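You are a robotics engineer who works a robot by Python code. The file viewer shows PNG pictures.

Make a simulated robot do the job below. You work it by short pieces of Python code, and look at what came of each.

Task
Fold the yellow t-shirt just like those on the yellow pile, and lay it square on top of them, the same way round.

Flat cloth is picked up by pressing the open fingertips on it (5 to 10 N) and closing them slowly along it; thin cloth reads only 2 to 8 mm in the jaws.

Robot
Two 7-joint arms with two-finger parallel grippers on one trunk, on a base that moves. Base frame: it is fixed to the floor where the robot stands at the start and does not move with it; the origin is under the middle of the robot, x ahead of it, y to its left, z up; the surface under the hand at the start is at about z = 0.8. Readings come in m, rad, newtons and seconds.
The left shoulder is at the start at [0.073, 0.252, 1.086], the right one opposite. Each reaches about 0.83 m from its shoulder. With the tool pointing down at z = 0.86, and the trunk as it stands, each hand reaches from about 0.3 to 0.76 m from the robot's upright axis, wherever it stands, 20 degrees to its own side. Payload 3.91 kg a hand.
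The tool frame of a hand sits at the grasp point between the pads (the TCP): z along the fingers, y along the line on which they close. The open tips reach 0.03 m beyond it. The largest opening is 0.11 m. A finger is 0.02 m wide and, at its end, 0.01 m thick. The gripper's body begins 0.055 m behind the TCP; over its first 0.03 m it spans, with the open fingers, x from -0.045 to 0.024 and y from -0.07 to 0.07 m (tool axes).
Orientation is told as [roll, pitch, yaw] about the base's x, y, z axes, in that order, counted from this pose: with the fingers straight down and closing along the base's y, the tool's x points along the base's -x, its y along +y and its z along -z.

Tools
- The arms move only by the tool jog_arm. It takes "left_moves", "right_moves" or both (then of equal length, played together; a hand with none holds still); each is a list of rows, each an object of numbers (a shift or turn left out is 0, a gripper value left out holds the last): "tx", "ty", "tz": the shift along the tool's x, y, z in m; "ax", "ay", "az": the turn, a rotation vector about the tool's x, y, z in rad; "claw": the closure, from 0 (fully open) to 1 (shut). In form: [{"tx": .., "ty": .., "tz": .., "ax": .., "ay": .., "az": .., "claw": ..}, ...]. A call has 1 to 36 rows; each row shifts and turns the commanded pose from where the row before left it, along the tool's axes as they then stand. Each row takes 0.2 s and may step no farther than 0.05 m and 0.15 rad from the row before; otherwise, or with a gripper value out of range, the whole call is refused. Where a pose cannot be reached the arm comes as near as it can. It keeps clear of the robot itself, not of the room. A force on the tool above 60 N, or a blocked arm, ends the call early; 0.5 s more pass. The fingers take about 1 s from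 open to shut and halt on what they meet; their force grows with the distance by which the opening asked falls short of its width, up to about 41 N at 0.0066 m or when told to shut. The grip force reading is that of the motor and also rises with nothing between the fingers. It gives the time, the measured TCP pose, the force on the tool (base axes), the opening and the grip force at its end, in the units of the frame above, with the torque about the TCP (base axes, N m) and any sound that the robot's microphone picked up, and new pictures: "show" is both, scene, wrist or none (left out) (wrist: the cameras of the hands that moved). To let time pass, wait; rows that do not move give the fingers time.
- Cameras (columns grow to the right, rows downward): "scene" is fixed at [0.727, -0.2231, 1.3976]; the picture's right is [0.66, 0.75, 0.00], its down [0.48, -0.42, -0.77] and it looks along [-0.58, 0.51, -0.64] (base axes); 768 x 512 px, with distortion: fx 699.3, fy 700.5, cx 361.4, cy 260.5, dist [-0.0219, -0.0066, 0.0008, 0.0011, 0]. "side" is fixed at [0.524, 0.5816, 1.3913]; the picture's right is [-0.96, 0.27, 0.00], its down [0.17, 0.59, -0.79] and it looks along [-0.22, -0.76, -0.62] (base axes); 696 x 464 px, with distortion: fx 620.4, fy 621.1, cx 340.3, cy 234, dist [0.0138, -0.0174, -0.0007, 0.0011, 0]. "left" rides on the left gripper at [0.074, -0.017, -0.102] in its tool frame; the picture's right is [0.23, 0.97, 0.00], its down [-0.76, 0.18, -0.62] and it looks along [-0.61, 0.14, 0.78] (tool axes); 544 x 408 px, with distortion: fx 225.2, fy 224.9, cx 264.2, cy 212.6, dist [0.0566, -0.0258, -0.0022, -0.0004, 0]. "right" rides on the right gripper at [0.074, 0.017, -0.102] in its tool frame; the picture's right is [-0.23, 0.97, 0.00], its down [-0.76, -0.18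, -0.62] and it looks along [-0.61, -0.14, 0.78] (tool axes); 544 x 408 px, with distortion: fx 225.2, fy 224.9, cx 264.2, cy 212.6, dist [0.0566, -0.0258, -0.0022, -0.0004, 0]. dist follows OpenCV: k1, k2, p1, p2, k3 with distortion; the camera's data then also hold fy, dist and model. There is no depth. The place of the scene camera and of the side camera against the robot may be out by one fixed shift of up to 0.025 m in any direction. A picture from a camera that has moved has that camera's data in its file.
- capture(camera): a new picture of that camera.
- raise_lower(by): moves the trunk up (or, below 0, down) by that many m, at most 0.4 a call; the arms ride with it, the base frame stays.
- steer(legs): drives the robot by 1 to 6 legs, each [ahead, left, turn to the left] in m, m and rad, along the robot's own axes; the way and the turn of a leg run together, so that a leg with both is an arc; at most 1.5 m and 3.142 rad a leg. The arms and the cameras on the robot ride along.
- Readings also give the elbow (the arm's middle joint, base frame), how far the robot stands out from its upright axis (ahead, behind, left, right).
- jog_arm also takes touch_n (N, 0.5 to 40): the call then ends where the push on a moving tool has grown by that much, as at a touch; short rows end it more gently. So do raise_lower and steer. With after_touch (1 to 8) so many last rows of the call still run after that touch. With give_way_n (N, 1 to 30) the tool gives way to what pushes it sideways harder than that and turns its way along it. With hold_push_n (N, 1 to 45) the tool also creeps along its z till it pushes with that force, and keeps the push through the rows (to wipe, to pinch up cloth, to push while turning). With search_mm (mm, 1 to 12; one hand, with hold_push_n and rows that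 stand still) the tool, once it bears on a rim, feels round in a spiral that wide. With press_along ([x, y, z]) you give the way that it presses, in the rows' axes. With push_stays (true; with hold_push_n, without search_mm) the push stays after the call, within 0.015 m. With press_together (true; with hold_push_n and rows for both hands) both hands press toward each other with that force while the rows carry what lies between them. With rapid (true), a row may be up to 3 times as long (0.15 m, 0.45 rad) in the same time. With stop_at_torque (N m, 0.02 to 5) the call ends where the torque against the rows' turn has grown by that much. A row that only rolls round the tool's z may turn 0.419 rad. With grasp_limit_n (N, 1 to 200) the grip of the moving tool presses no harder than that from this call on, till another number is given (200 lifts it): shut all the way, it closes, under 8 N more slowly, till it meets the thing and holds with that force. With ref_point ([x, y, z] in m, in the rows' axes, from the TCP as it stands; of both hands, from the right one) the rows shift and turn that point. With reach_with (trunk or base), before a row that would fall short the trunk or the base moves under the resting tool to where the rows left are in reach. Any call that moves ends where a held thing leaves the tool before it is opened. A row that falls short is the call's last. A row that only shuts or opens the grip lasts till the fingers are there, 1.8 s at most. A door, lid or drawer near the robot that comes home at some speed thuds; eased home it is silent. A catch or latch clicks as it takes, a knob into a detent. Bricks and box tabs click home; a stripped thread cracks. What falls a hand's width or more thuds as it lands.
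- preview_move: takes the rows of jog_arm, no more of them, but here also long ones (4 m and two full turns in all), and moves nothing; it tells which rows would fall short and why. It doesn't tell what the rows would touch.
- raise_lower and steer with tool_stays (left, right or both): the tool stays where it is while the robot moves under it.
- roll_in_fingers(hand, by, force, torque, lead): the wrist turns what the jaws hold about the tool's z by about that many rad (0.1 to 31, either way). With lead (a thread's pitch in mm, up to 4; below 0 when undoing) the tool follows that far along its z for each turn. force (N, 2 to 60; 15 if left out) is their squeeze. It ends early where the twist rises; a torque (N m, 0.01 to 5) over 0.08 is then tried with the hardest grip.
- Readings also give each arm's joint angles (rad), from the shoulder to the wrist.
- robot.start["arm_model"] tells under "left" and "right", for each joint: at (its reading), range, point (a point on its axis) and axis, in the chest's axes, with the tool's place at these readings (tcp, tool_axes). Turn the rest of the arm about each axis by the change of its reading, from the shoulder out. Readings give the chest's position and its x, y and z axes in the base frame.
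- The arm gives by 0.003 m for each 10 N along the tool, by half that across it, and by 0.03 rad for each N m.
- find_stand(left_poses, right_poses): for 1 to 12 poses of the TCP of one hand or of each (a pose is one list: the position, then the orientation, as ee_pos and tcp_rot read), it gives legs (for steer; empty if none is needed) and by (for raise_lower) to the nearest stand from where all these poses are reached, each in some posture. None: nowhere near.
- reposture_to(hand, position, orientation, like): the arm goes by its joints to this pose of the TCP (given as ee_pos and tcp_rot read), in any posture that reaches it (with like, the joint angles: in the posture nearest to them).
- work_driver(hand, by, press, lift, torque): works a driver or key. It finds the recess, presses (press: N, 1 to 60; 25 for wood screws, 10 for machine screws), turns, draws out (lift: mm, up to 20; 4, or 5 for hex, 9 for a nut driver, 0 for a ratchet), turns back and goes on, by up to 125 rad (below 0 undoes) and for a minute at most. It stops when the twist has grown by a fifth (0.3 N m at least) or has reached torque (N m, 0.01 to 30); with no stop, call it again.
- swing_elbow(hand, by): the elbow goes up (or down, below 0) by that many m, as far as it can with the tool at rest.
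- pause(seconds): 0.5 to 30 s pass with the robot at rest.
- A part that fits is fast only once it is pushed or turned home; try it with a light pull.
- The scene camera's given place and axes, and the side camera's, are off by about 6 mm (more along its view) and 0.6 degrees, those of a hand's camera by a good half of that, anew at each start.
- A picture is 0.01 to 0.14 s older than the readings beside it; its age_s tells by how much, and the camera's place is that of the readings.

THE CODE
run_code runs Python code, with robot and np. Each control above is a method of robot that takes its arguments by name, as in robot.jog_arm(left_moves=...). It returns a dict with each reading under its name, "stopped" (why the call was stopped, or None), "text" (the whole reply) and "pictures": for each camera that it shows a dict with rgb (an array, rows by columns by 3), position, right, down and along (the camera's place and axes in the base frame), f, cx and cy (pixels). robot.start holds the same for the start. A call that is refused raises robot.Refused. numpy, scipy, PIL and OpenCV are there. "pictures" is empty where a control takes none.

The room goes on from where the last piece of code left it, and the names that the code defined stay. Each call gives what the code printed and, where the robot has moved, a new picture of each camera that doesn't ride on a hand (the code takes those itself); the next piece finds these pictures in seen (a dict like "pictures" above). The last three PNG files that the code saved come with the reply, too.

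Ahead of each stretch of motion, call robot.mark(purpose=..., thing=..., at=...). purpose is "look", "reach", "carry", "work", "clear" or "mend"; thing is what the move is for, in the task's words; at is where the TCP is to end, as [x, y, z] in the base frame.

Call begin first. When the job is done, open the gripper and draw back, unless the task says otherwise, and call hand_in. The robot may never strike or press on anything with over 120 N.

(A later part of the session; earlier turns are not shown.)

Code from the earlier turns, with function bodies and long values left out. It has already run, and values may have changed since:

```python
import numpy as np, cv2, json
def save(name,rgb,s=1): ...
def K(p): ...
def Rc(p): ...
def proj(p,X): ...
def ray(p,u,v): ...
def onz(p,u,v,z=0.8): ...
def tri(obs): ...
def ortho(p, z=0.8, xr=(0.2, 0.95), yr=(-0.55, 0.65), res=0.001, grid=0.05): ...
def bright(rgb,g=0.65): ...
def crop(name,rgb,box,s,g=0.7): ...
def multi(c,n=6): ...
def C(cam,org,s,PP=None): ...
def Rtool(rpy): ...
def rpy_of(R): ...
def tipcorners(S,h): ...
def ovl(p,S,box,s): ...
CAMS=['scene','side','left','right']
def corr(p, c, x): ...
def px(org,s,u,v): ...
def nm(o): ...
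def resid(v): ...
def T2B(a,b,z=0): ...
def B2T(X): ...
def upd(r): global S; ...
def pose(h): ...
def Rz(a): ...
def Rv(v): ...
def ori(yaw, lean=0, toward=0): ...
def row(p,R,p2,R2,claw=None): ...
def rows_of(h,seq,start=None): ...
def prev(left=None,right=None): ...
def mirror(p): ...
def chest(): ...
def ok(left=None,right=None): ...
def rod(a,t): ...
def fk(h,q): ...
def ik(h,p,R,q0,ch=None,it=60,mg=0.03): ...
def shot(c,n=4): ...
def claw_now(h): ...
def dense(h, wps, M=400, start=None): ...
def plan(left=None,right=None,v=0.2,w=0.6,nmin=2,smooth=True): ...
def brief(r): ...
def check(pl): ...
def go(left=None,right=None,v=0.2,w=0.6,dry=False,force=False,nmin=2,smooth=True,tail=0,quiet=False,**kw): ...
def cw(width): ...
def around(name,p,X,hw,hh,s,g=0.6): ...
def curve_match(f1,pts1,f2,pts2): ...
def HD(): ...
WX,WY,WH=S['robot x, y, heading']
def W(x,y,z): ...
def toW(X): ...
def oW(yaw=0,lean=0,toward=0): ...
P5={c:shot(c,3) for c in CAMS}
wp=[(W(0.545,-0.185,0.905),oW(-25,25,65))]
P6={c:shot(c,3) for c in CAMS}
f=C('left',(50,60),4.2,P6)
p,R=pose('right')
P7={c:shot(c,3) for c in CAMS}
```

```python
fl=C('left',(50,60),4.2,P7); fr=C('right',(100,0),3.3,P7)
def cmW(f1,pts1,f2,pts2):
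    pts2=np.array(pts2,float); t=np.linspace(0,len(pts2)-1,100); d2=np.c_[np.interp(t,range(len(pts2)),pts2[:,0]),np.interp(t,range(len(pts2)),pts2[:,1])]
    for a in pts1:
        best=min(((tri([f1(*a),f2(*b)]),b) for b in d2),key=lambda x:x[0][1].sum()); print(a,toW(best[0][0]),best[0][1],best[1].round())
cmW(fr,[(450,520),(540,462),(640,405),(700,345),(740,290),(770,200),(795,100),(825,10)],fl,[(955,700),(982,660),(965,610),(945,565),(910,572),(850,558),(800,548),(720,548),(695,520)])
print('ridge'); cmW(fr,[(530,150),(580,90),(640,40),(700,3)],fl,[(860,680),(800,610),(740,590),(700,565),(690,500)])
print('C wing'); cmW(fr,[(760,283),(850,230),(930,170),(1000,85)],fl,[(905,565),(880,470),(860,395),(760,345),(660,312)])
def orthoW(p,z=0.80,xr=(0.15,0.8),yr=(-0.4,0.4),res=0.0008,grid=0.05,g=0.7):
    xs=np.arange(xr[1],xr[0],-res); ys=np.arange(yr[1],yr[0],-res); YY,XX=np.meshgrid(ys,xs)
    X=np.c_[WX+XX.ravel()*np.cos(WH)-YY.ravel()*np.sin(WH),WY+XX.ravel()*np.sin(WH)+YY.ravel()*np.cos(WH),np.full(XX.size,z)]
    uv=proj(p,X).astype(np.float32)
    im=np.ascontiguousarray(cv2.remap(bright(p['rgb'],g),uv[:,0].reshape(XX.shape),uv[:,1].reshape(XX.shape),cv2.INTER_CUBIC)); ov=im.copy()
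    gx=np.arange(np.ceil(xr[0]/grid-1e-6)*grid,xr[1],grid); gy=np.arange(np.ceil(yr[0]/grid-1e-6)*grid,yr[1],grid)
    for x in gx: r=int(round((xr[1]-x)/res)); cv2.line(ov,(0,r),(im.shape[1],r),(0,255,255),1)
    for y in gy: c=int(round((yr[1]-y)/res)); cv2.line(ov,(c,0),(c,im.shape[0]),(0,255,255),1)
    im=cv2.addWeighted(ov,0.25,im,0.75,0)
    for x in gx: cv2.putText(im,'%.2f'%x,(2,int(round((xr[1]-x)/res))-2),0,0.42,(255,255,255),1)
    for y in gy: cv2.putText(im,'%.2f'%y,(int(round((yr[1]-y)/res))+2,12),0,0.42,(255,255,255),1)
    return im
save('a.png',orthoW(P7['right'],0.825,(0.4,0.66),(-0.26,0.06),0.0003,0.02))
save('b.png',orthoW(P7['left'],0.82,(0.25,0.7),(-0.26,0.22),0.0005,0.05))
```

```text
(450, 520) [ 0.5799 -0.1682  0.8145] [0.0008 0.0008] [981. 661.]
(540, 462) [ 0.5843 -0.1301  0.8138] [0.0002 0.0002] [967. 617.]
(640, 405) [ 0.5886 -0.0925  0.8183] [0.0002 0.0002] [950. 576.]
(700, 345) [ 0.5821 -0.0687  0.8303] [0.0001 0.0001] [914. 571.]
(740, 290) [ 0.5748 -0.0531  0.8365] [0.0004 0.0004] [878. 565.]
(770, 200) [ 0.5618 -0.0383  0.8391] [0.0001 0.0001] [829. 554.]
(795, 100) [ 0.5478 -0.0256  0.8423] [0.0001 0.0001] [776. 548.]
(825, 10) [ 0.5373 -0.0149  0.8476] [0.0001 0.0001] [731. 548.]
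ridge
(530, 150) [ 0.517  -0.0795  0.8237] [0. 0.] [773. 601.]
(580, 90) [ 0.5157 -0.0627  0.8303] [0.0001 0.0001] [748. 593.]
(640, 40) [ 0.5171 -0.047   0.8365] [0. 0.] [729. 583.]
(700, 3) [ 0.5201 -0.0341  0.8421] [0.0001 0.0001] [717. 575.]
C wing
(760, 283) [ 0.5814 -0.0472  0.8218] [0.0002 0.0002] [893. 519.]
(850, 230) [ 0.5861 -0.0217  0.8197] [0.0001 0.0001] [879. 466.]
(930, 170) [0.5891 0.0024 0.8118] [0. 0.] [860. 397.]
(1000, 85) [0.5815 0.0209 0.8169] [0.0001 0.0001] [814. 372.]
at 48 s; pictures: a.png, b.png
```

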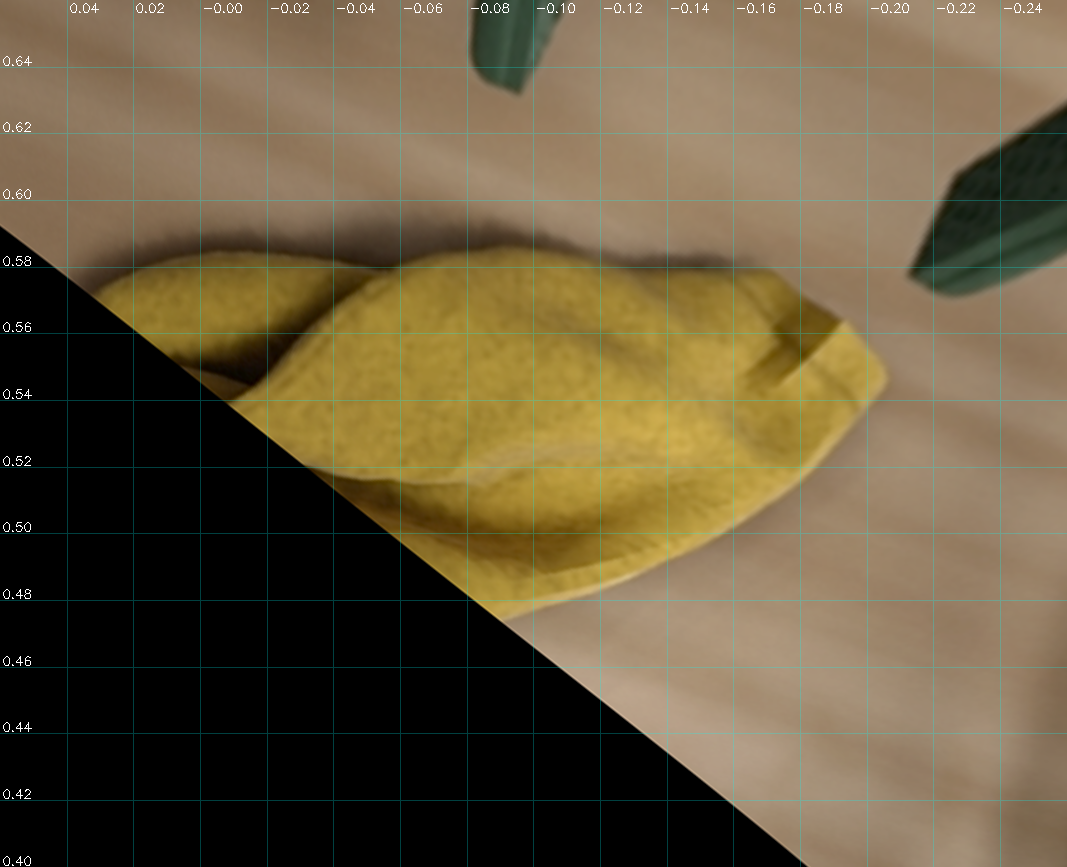

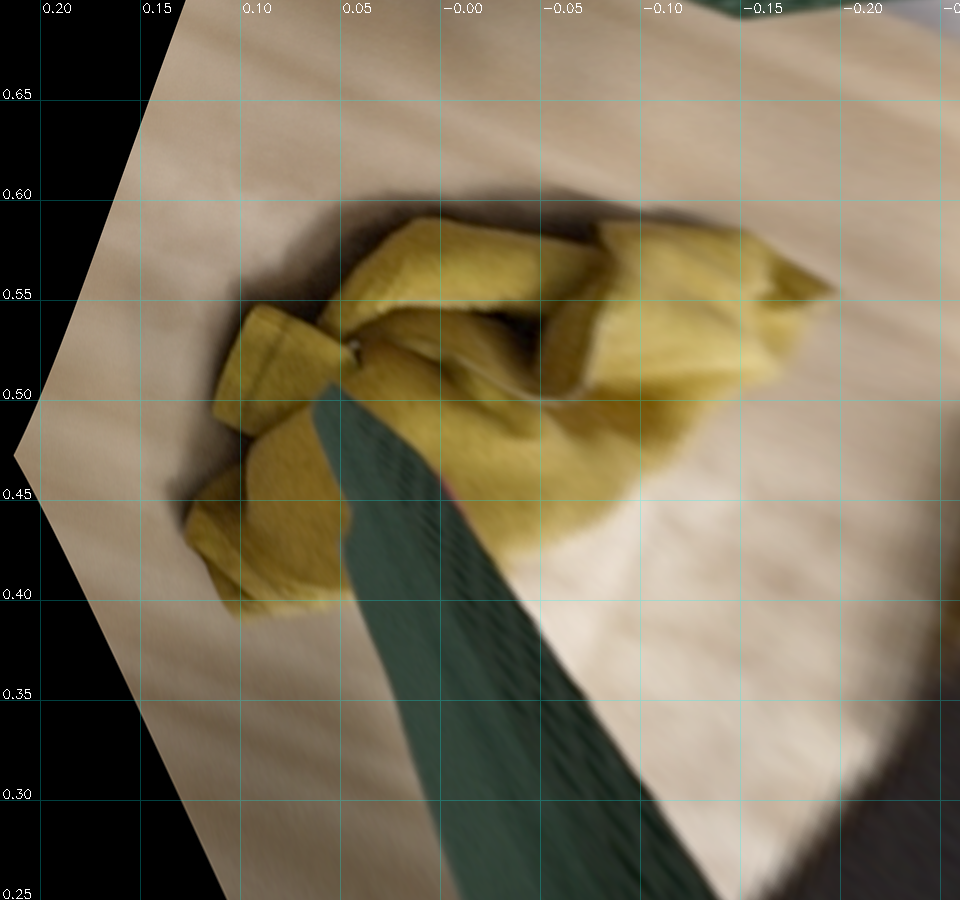

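```python
RE=oW(-49,12,-139); tipE=W(0.563,-0.046,0.819); E=tipE-0.03*RE[:,2]
lp,lR=pose('left')
L1=(W(0.56,0.17,1.02),oW(-115,15,-110))
robot.mark(purpose='reach',thing='side seam of the yellow t-shirt',at=list(E))
r=go(right=[(E-0.05*RE[:,2],RE,cw(0.045)),(E,RE)],left=[L1,L1],v=0.1)
P8={c:shot(c,3) for c in ('left','right')}
around('a.png',P8['left'],E,110,90,5); around('b.png',P8['right'],tipE,130,110,4.5)
```

```text
t 50.7 stopped: None
left p [0.4892, 0.4556, 1.0197] rpy [  1.2 -14.6 -87. ] F [0.1, -0.7, -0.3] w 0.11 gf 0.2 q [2.173, 0.595, -1.325, 1.436, 1.819, -1.733, -1.112]
right p [0.5969, 0.272, 0.8485] rpy [-12.    0.  -20.5] F [-0.4, 0.1, 0.0] w 0.048 gf 0.0 q [2.077, 0.099, -1.709, 1.086, -1.473, 1.635, -1.304]
left joints allow a turn about the tool's z of [1.92, -4.189]
right joints allow a turn about the tool's z of [4.363, -1.571]
a.png org (191, 113) s 5
b.png org (132, 70) s 4.5
at 51 s; pictures: scene, side, a.png, b.png
```

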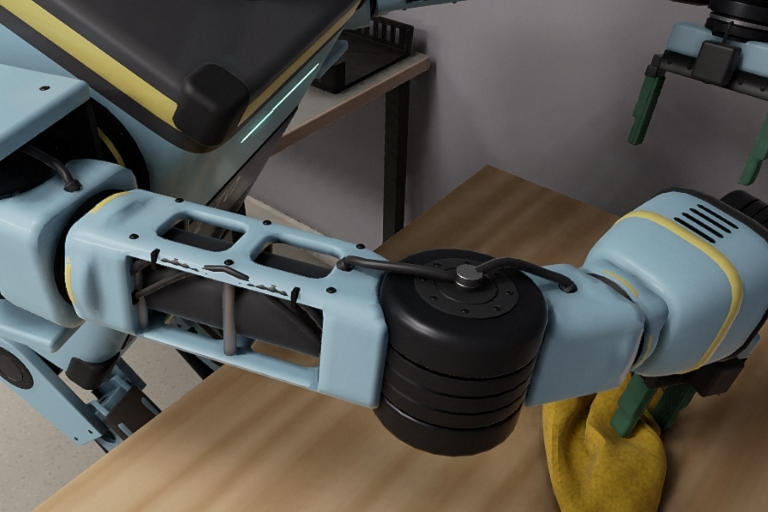

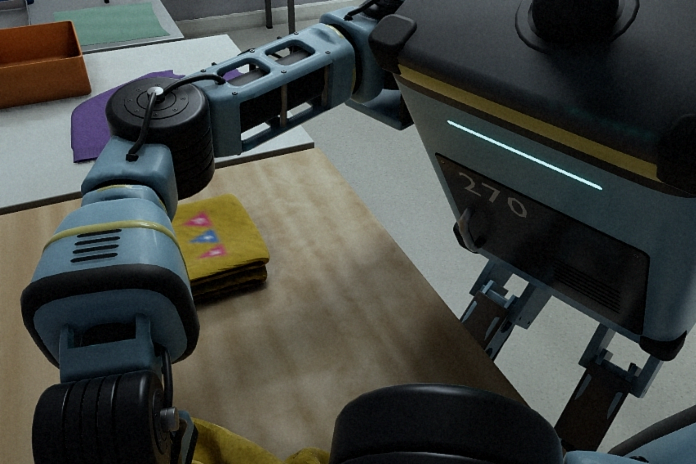

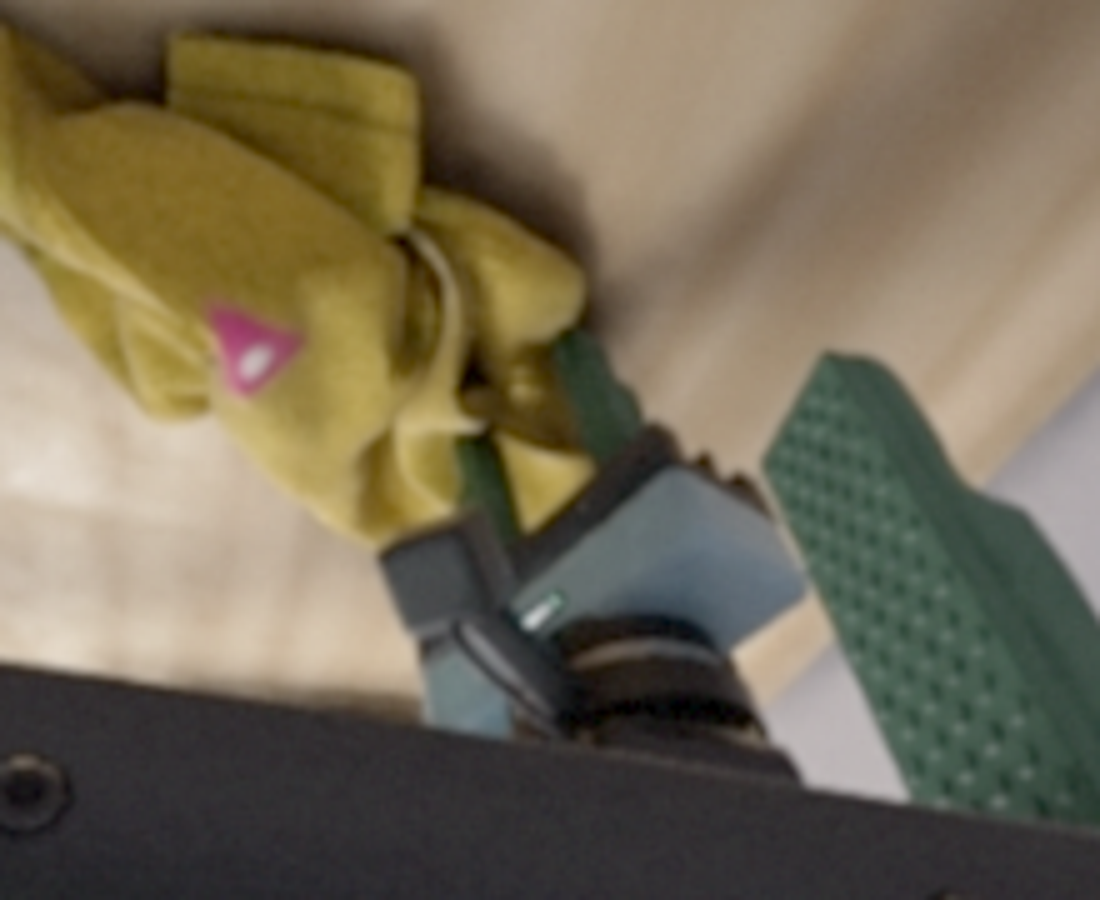

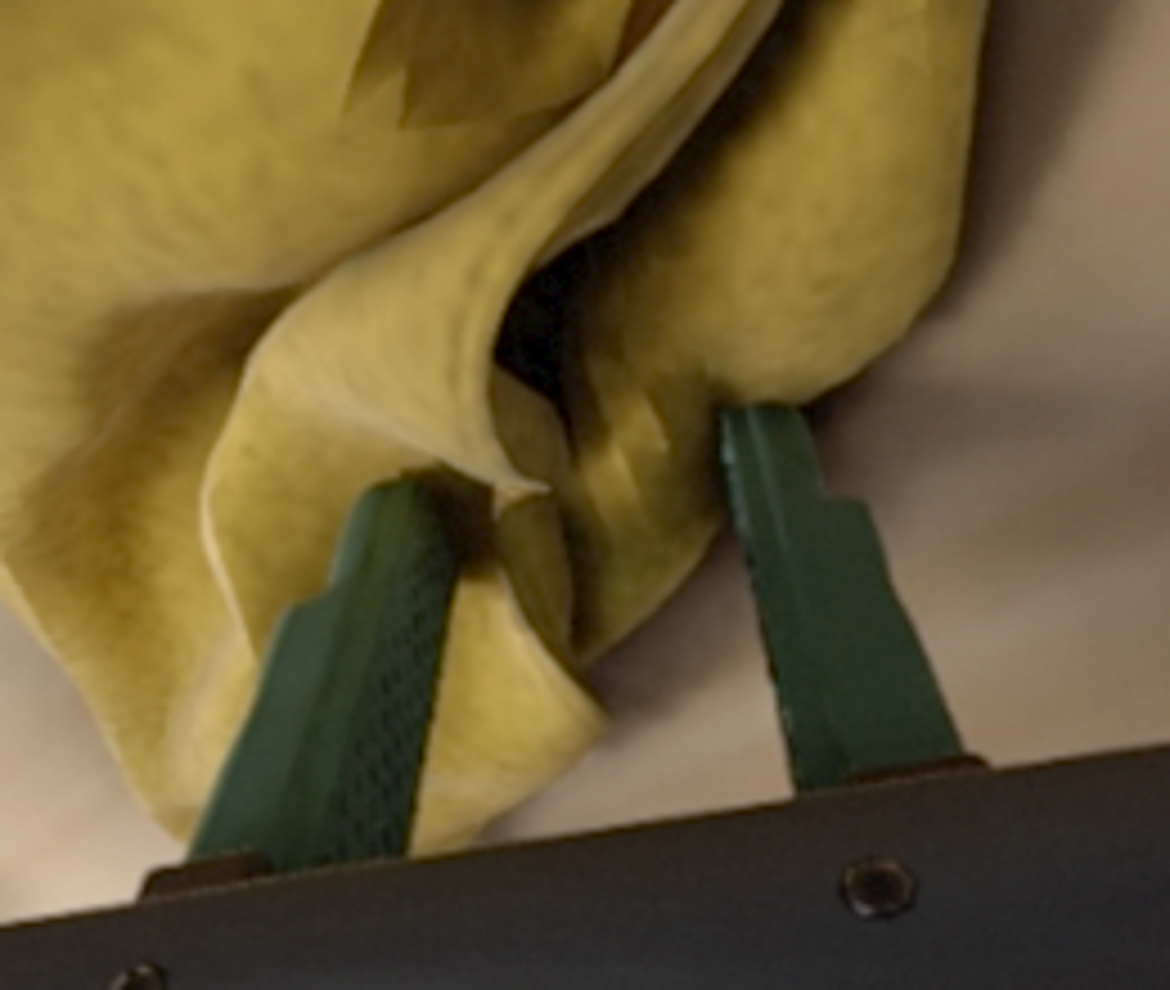

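```python
p,R=pose('right')
r=go(right=[(p-0.006*R[:,1]+[0,0,0.003],R,cw(0.034)),(p-0.016*R[:,1],R,1.0)],v=0.04,tail=2)
robot.mark(purpose='work',thing='yellow t-shirt',at=list(W(0.48,-0.13,0.95)))
r=go(right=[(W(0.53,-0.07,0.91),oW(-45,5,-139)),(W(0.475,-0.13,0.95),oW(-40,15,50))],v=0.12,tail=1)
P9={c:shot(c,3) for c in CAMS}
around('a.png',P9['left'],W(0.5,-0.06,0.85),130,100,4.5); save('b.png',bright(P9['right']['rgb'],0.7),2); crop('c.png',P9['side']['rgb'],(40,250,400,464),3.3,0.45)
```

```text
t 52.5 stopped: None
left p [0.4892, 0.4557, 1.0197] rpy [  1.2 -14.6 -87. ] F [0.1, -0.6, -0.3] w 0.11 gf 0.1 q [2.173, 0.597, -1.325, 1.436, 1.819, -1.733, -1.112]
right p [0.5916, 0.258, 0.8518] rpy [-11.8  -0.1 -20.5] F [-0.3, 0.5, 0.5] w 0.0048 gf 40.6 q [2.086, 0.155, -1.707, 1.19, -1.473, 1.632, -1.257]
right joints allow a turn about the tool's z of [4.538, -1.745]
t 55.2 stopped: None
left p [0.4893, 0.4556, 1.0196] rpy [  1.2 -14.6 -87. ] F [0.3, -0.6, -0.3] w 0.11 gf 0.0 q [2.18, 0.595, -1.321, 1.435, 1.82, -1.738, -1.11]
right p [0.5569, 0.1516, 0.9501] rpy [ 14.7   0.  -11.4] F [-0.6, 0.6, -0.3] w 0.0046 gf 41.0 q [2.211, 0.745, -1.539, 2.046, -1.566, 1.393, -1.136]
right joints allow a turn about the tool's z of [4.014, -1.745]
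a.png org (135, 114) s 4.5
at 56 s; pictures: scene, side, a.png, b.png, c.png
```

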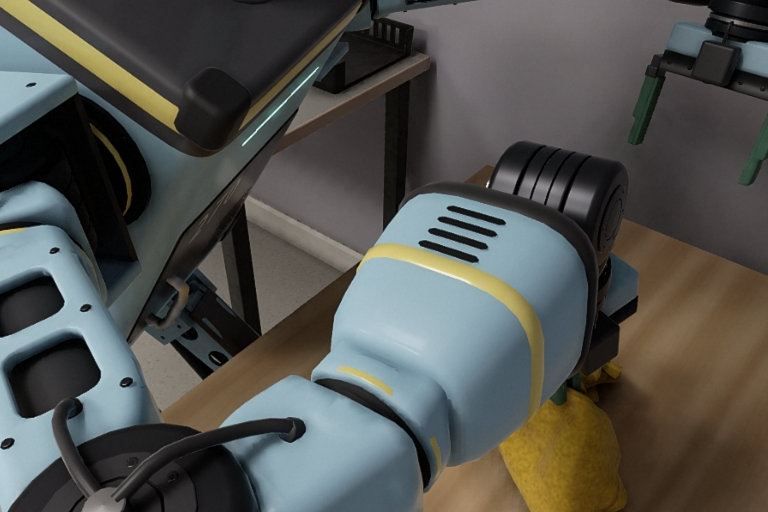

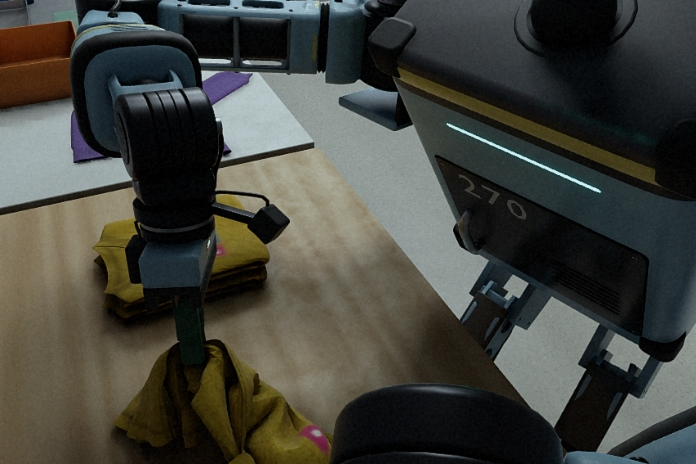

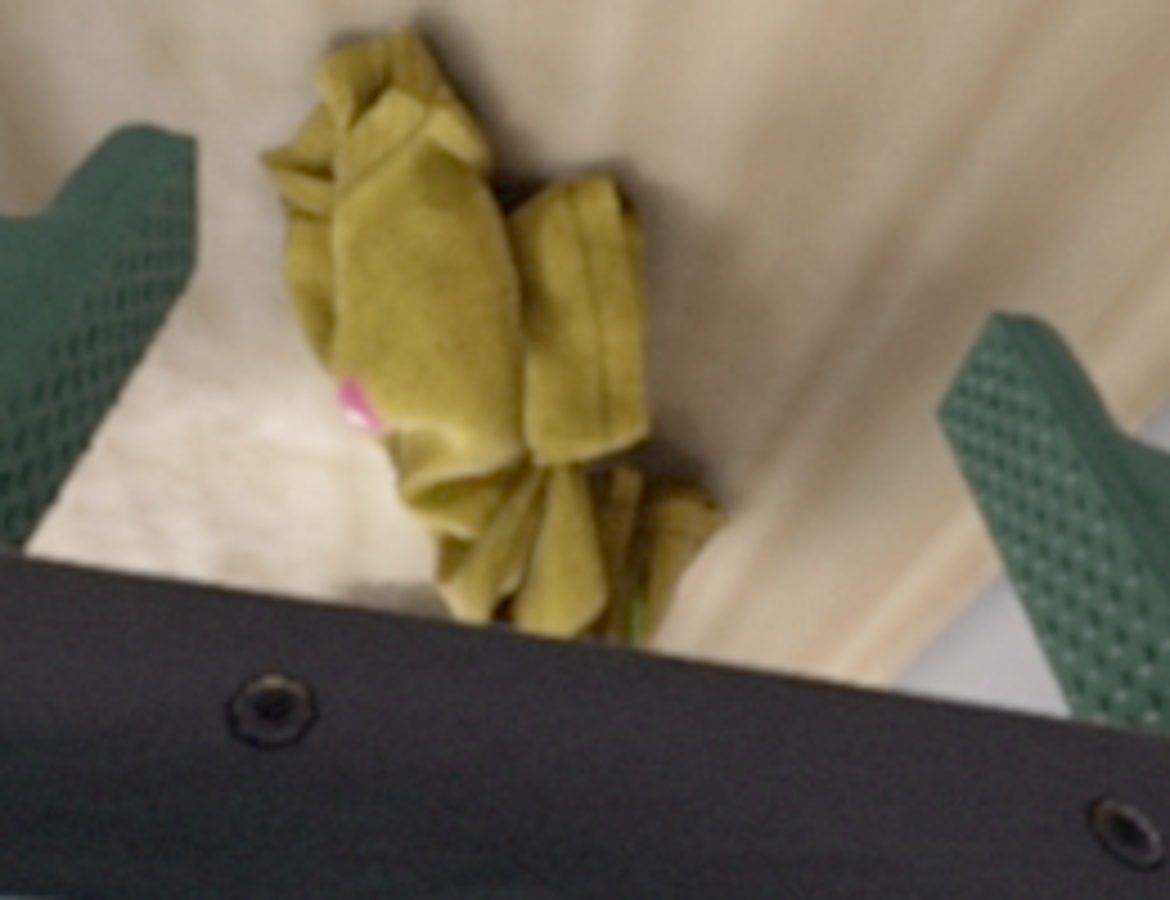

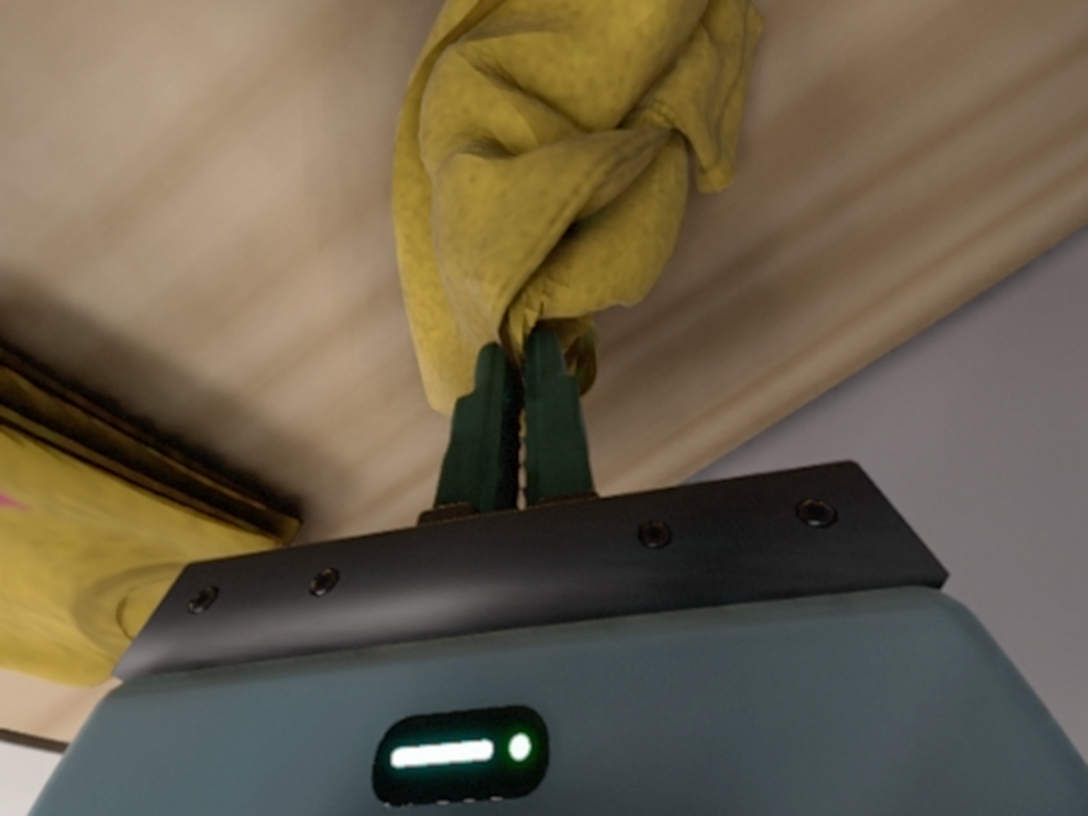

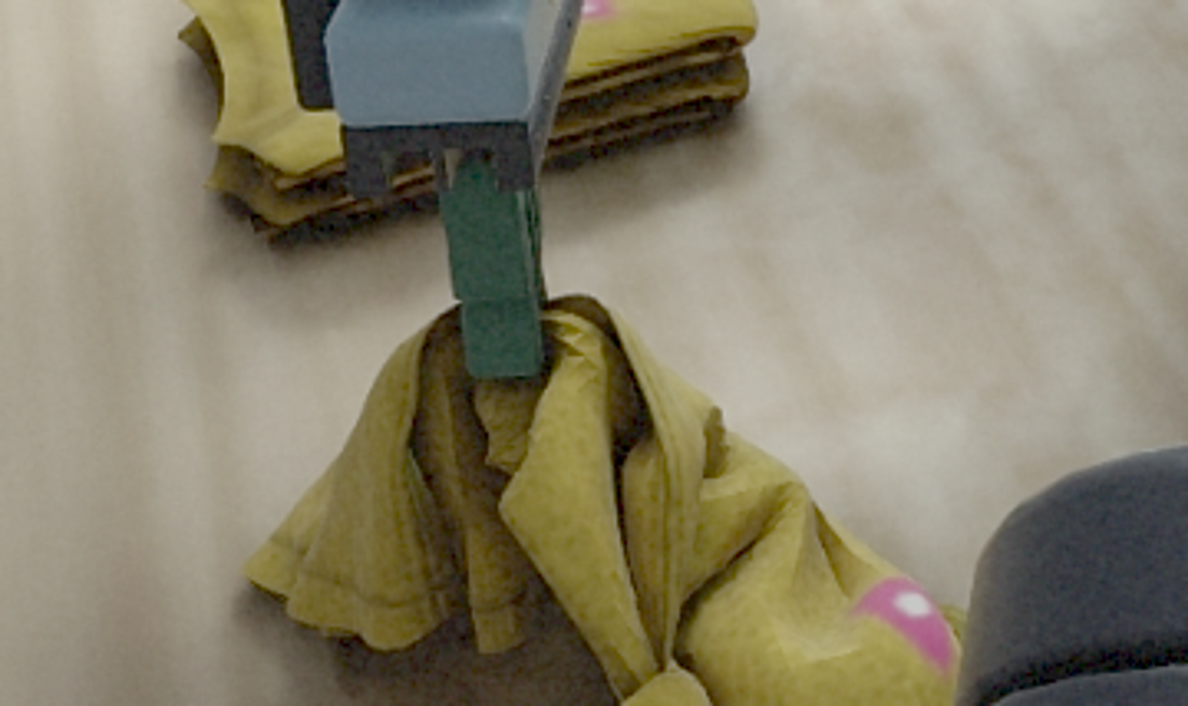

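```python
P9={c:shot(c,6) for c in CAMS}
crop('a.png',P9['side']['rgb'],(105,330,265,464),7.5,0.4)
crop('b.png',P9['scene']['rgb'],(490,340,660,512),6,0.6)
crop('c.png',P9['left']['rgb'],(220,190,310,265),11,0.6)
```

```text
at 56 s; pictures: a.png, b.png, c.png
```

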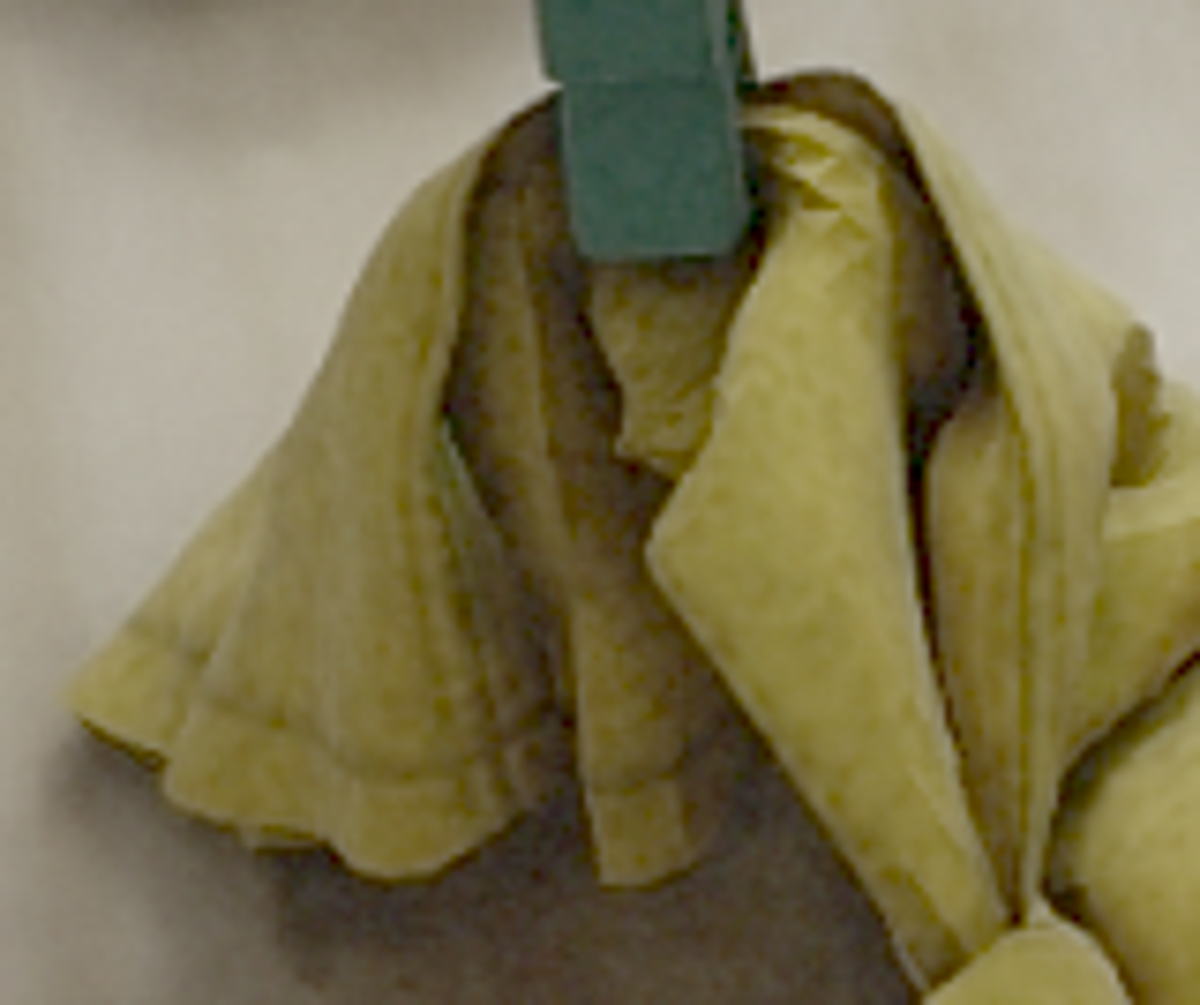

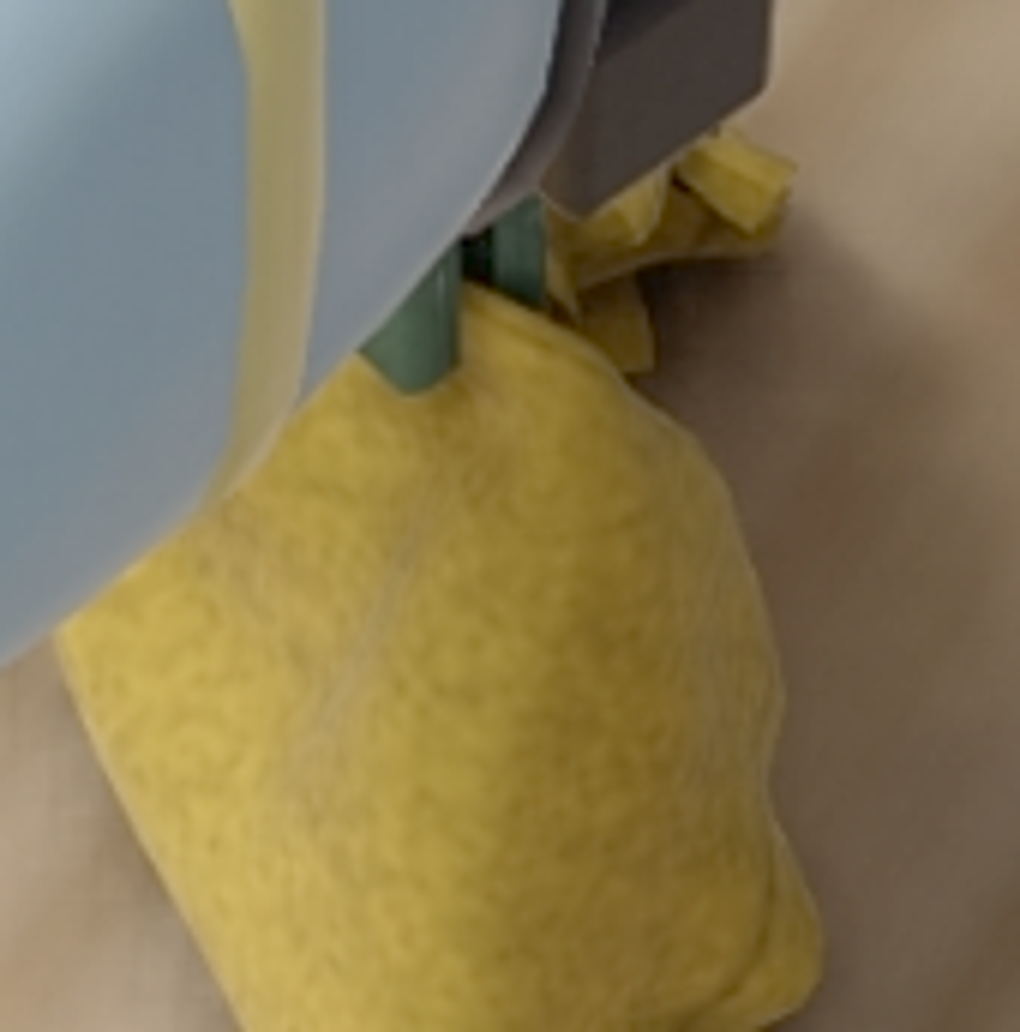

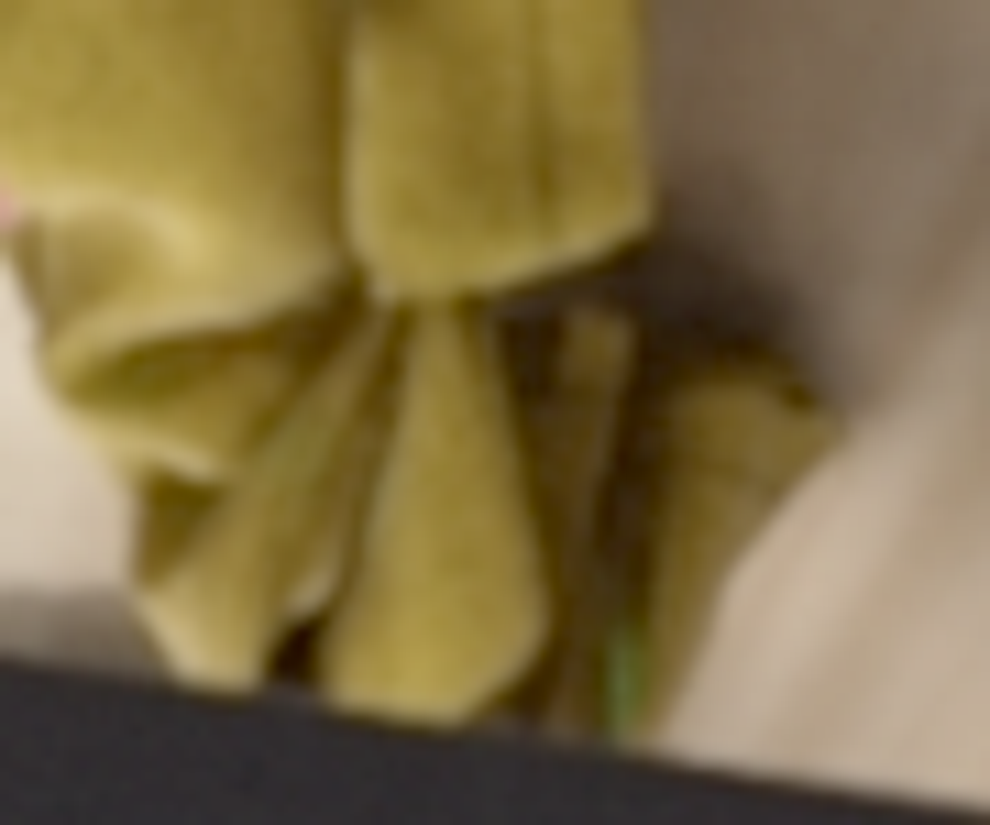

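```python
robot.mark(purpose='work',thing='yellow t-shirt',at=[0.505,0.06,0.86])
r=go(right=[([0.535,0.11,0.905],oW(-40,20,50)),([0.505,0.06,0.858],oW(-40,30,50))],v=0.1)
robot.mark(purpose='clear',thing='yellow t-shirt',at=[0.56,0.11,0.99])
r=go(right=[([0.505,0.06,0.858],None,cw(0.035)),([0.50,0.04,0.92],oW(-40,22,50),cw(0.06)),([0.57,0.11,0.99],oW(-28,0,50),cw(0.08))],v=0.15)
P10={c:shot(c,4) for c in CAMS}
around('a.png',P10['left'],W(0.47,-0.06,0.82),130,100,4.5); crop('b.png',P10['right']['rgb'],(100,0,460,270),3.3,0.7); crop('c.png',P10['side']['rgb'],(80,300,360,464),4.3,0.45)
```

```text
t 57.9 stopped: None
left p [0.4892, 0.4556, 1.0197] rpy [  1.2 -14.7 -87. ] F [0.3, -0.8, -0.5] w 0.11 gf 0.0 q [2.178, 0.595, -1.321, 1.435, 1.82, -1.738, -1.11]
right p [0.5049, 0.0599, 0.8588] rpy [ 29.9  -0.1 -11.8] F [-0.3, 0.3, -0.2] w 0.0046 gf 40.9 q [1.943, 1.18, -1.656, 2.496, -2.065, 1.021, -1.023]
right joints allow a turn about the tool's z of [4.189, -2.094]
t 65.8 stopped: None
left p [0.4892, 0.4556, 1.0198] rpy [  1.2 -14.6 -87. ] F [0.2, -0.8, -0.6] w 0.11 gf 0.1 q [2.18, 0.595, -1.321, 1.435, 1.82, -1.738, -1.11]
right p [0.5696, 0.1097, 0.9899] rpy [0.  0.2 0.7] F [-0.2, 0.5, 0.1] w 0.0825 gf 0.1 q [2.309, 0.724, -1.529, 1.929, -1.365, 1.679, -1.438]
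right joints allow a turn about the tool's z of [4.712, -1.571]
a.png org (120, 103) s 4.5
at 66 s; pictures: scene, side, a.png, b.png, c.png
```

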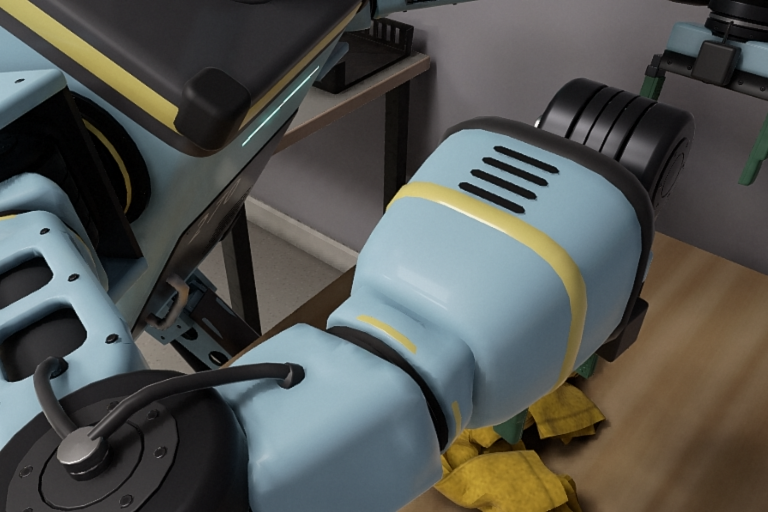

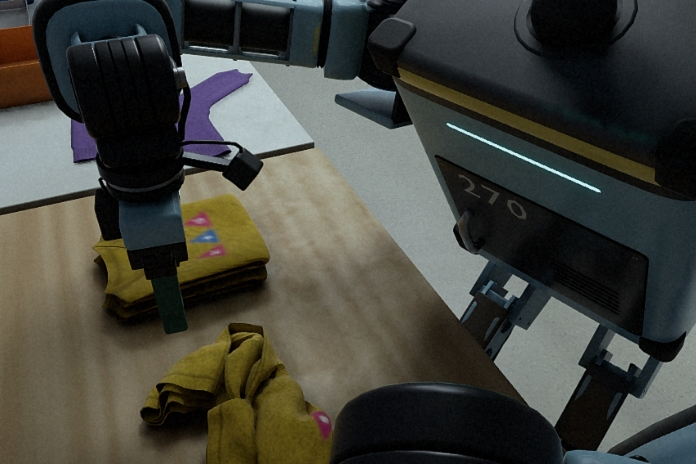

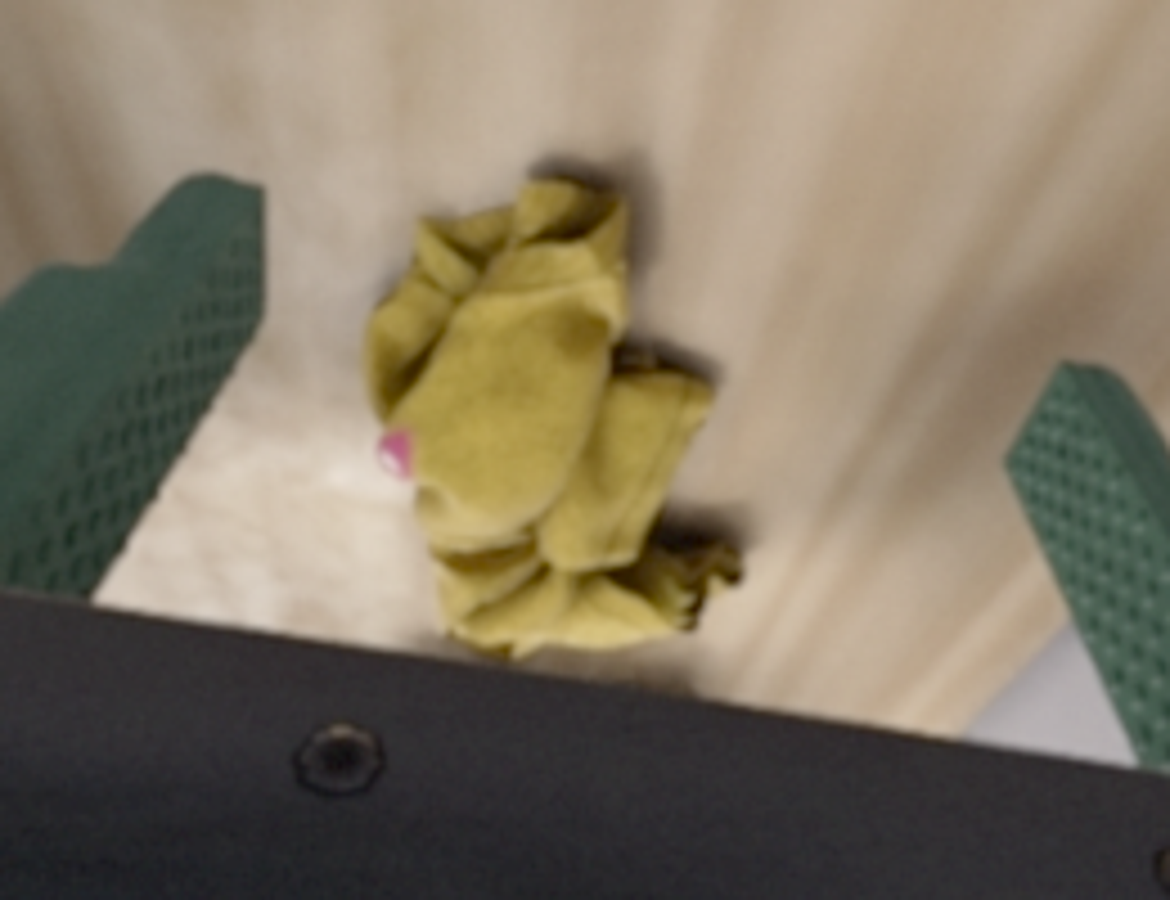

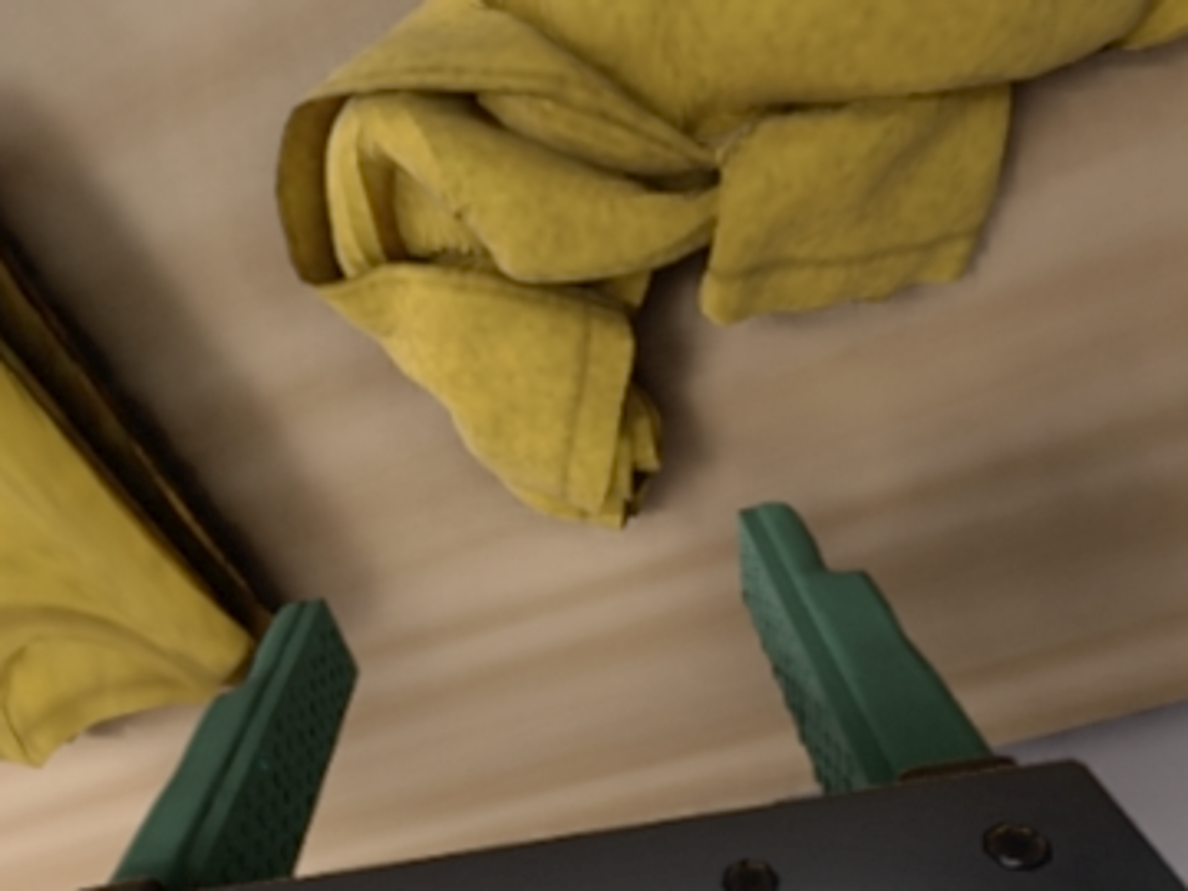

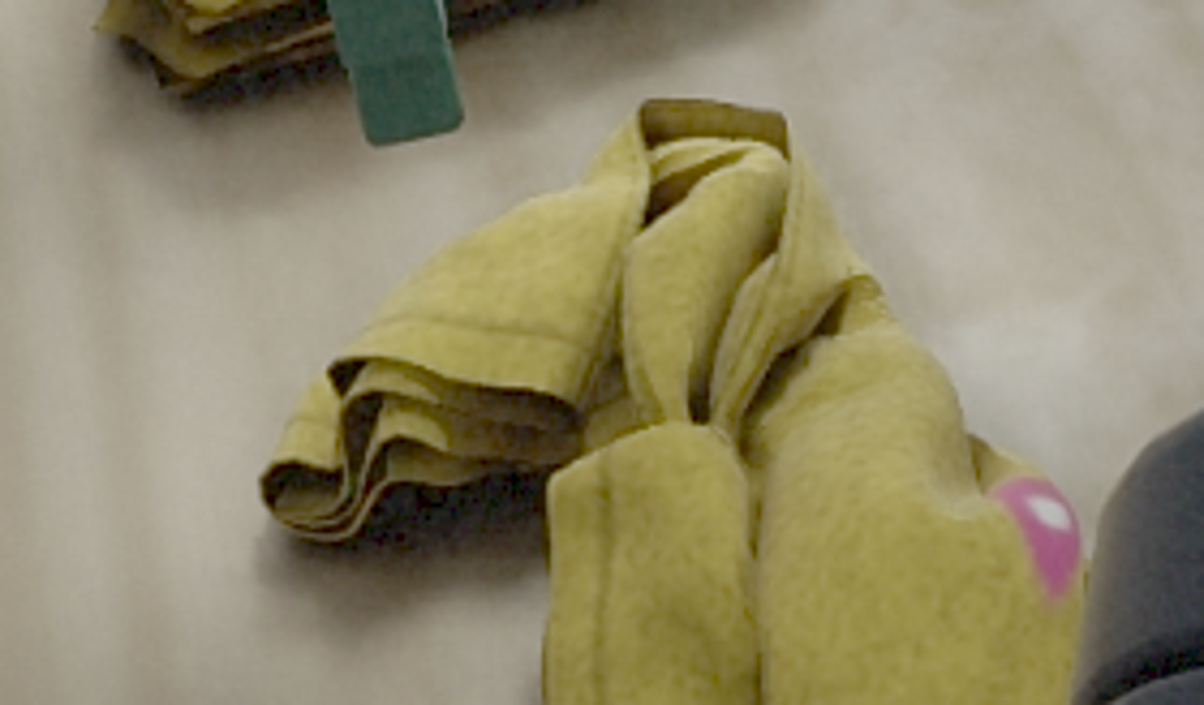

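```python
P10={c:shot(c,8) for c in CAMS}
crop('a.png',P10['right']['rgb'],(215,50,335,170),9,0.6); crop('b.png',P10['side']['rgb'],(135,345,255,440),10,0.4); crop('c.png',P10['scene']['rgb'],(430,400,610,512),6,0.6)
```

```text
at 66 s; pictures: a.png, b.png, c.png
```

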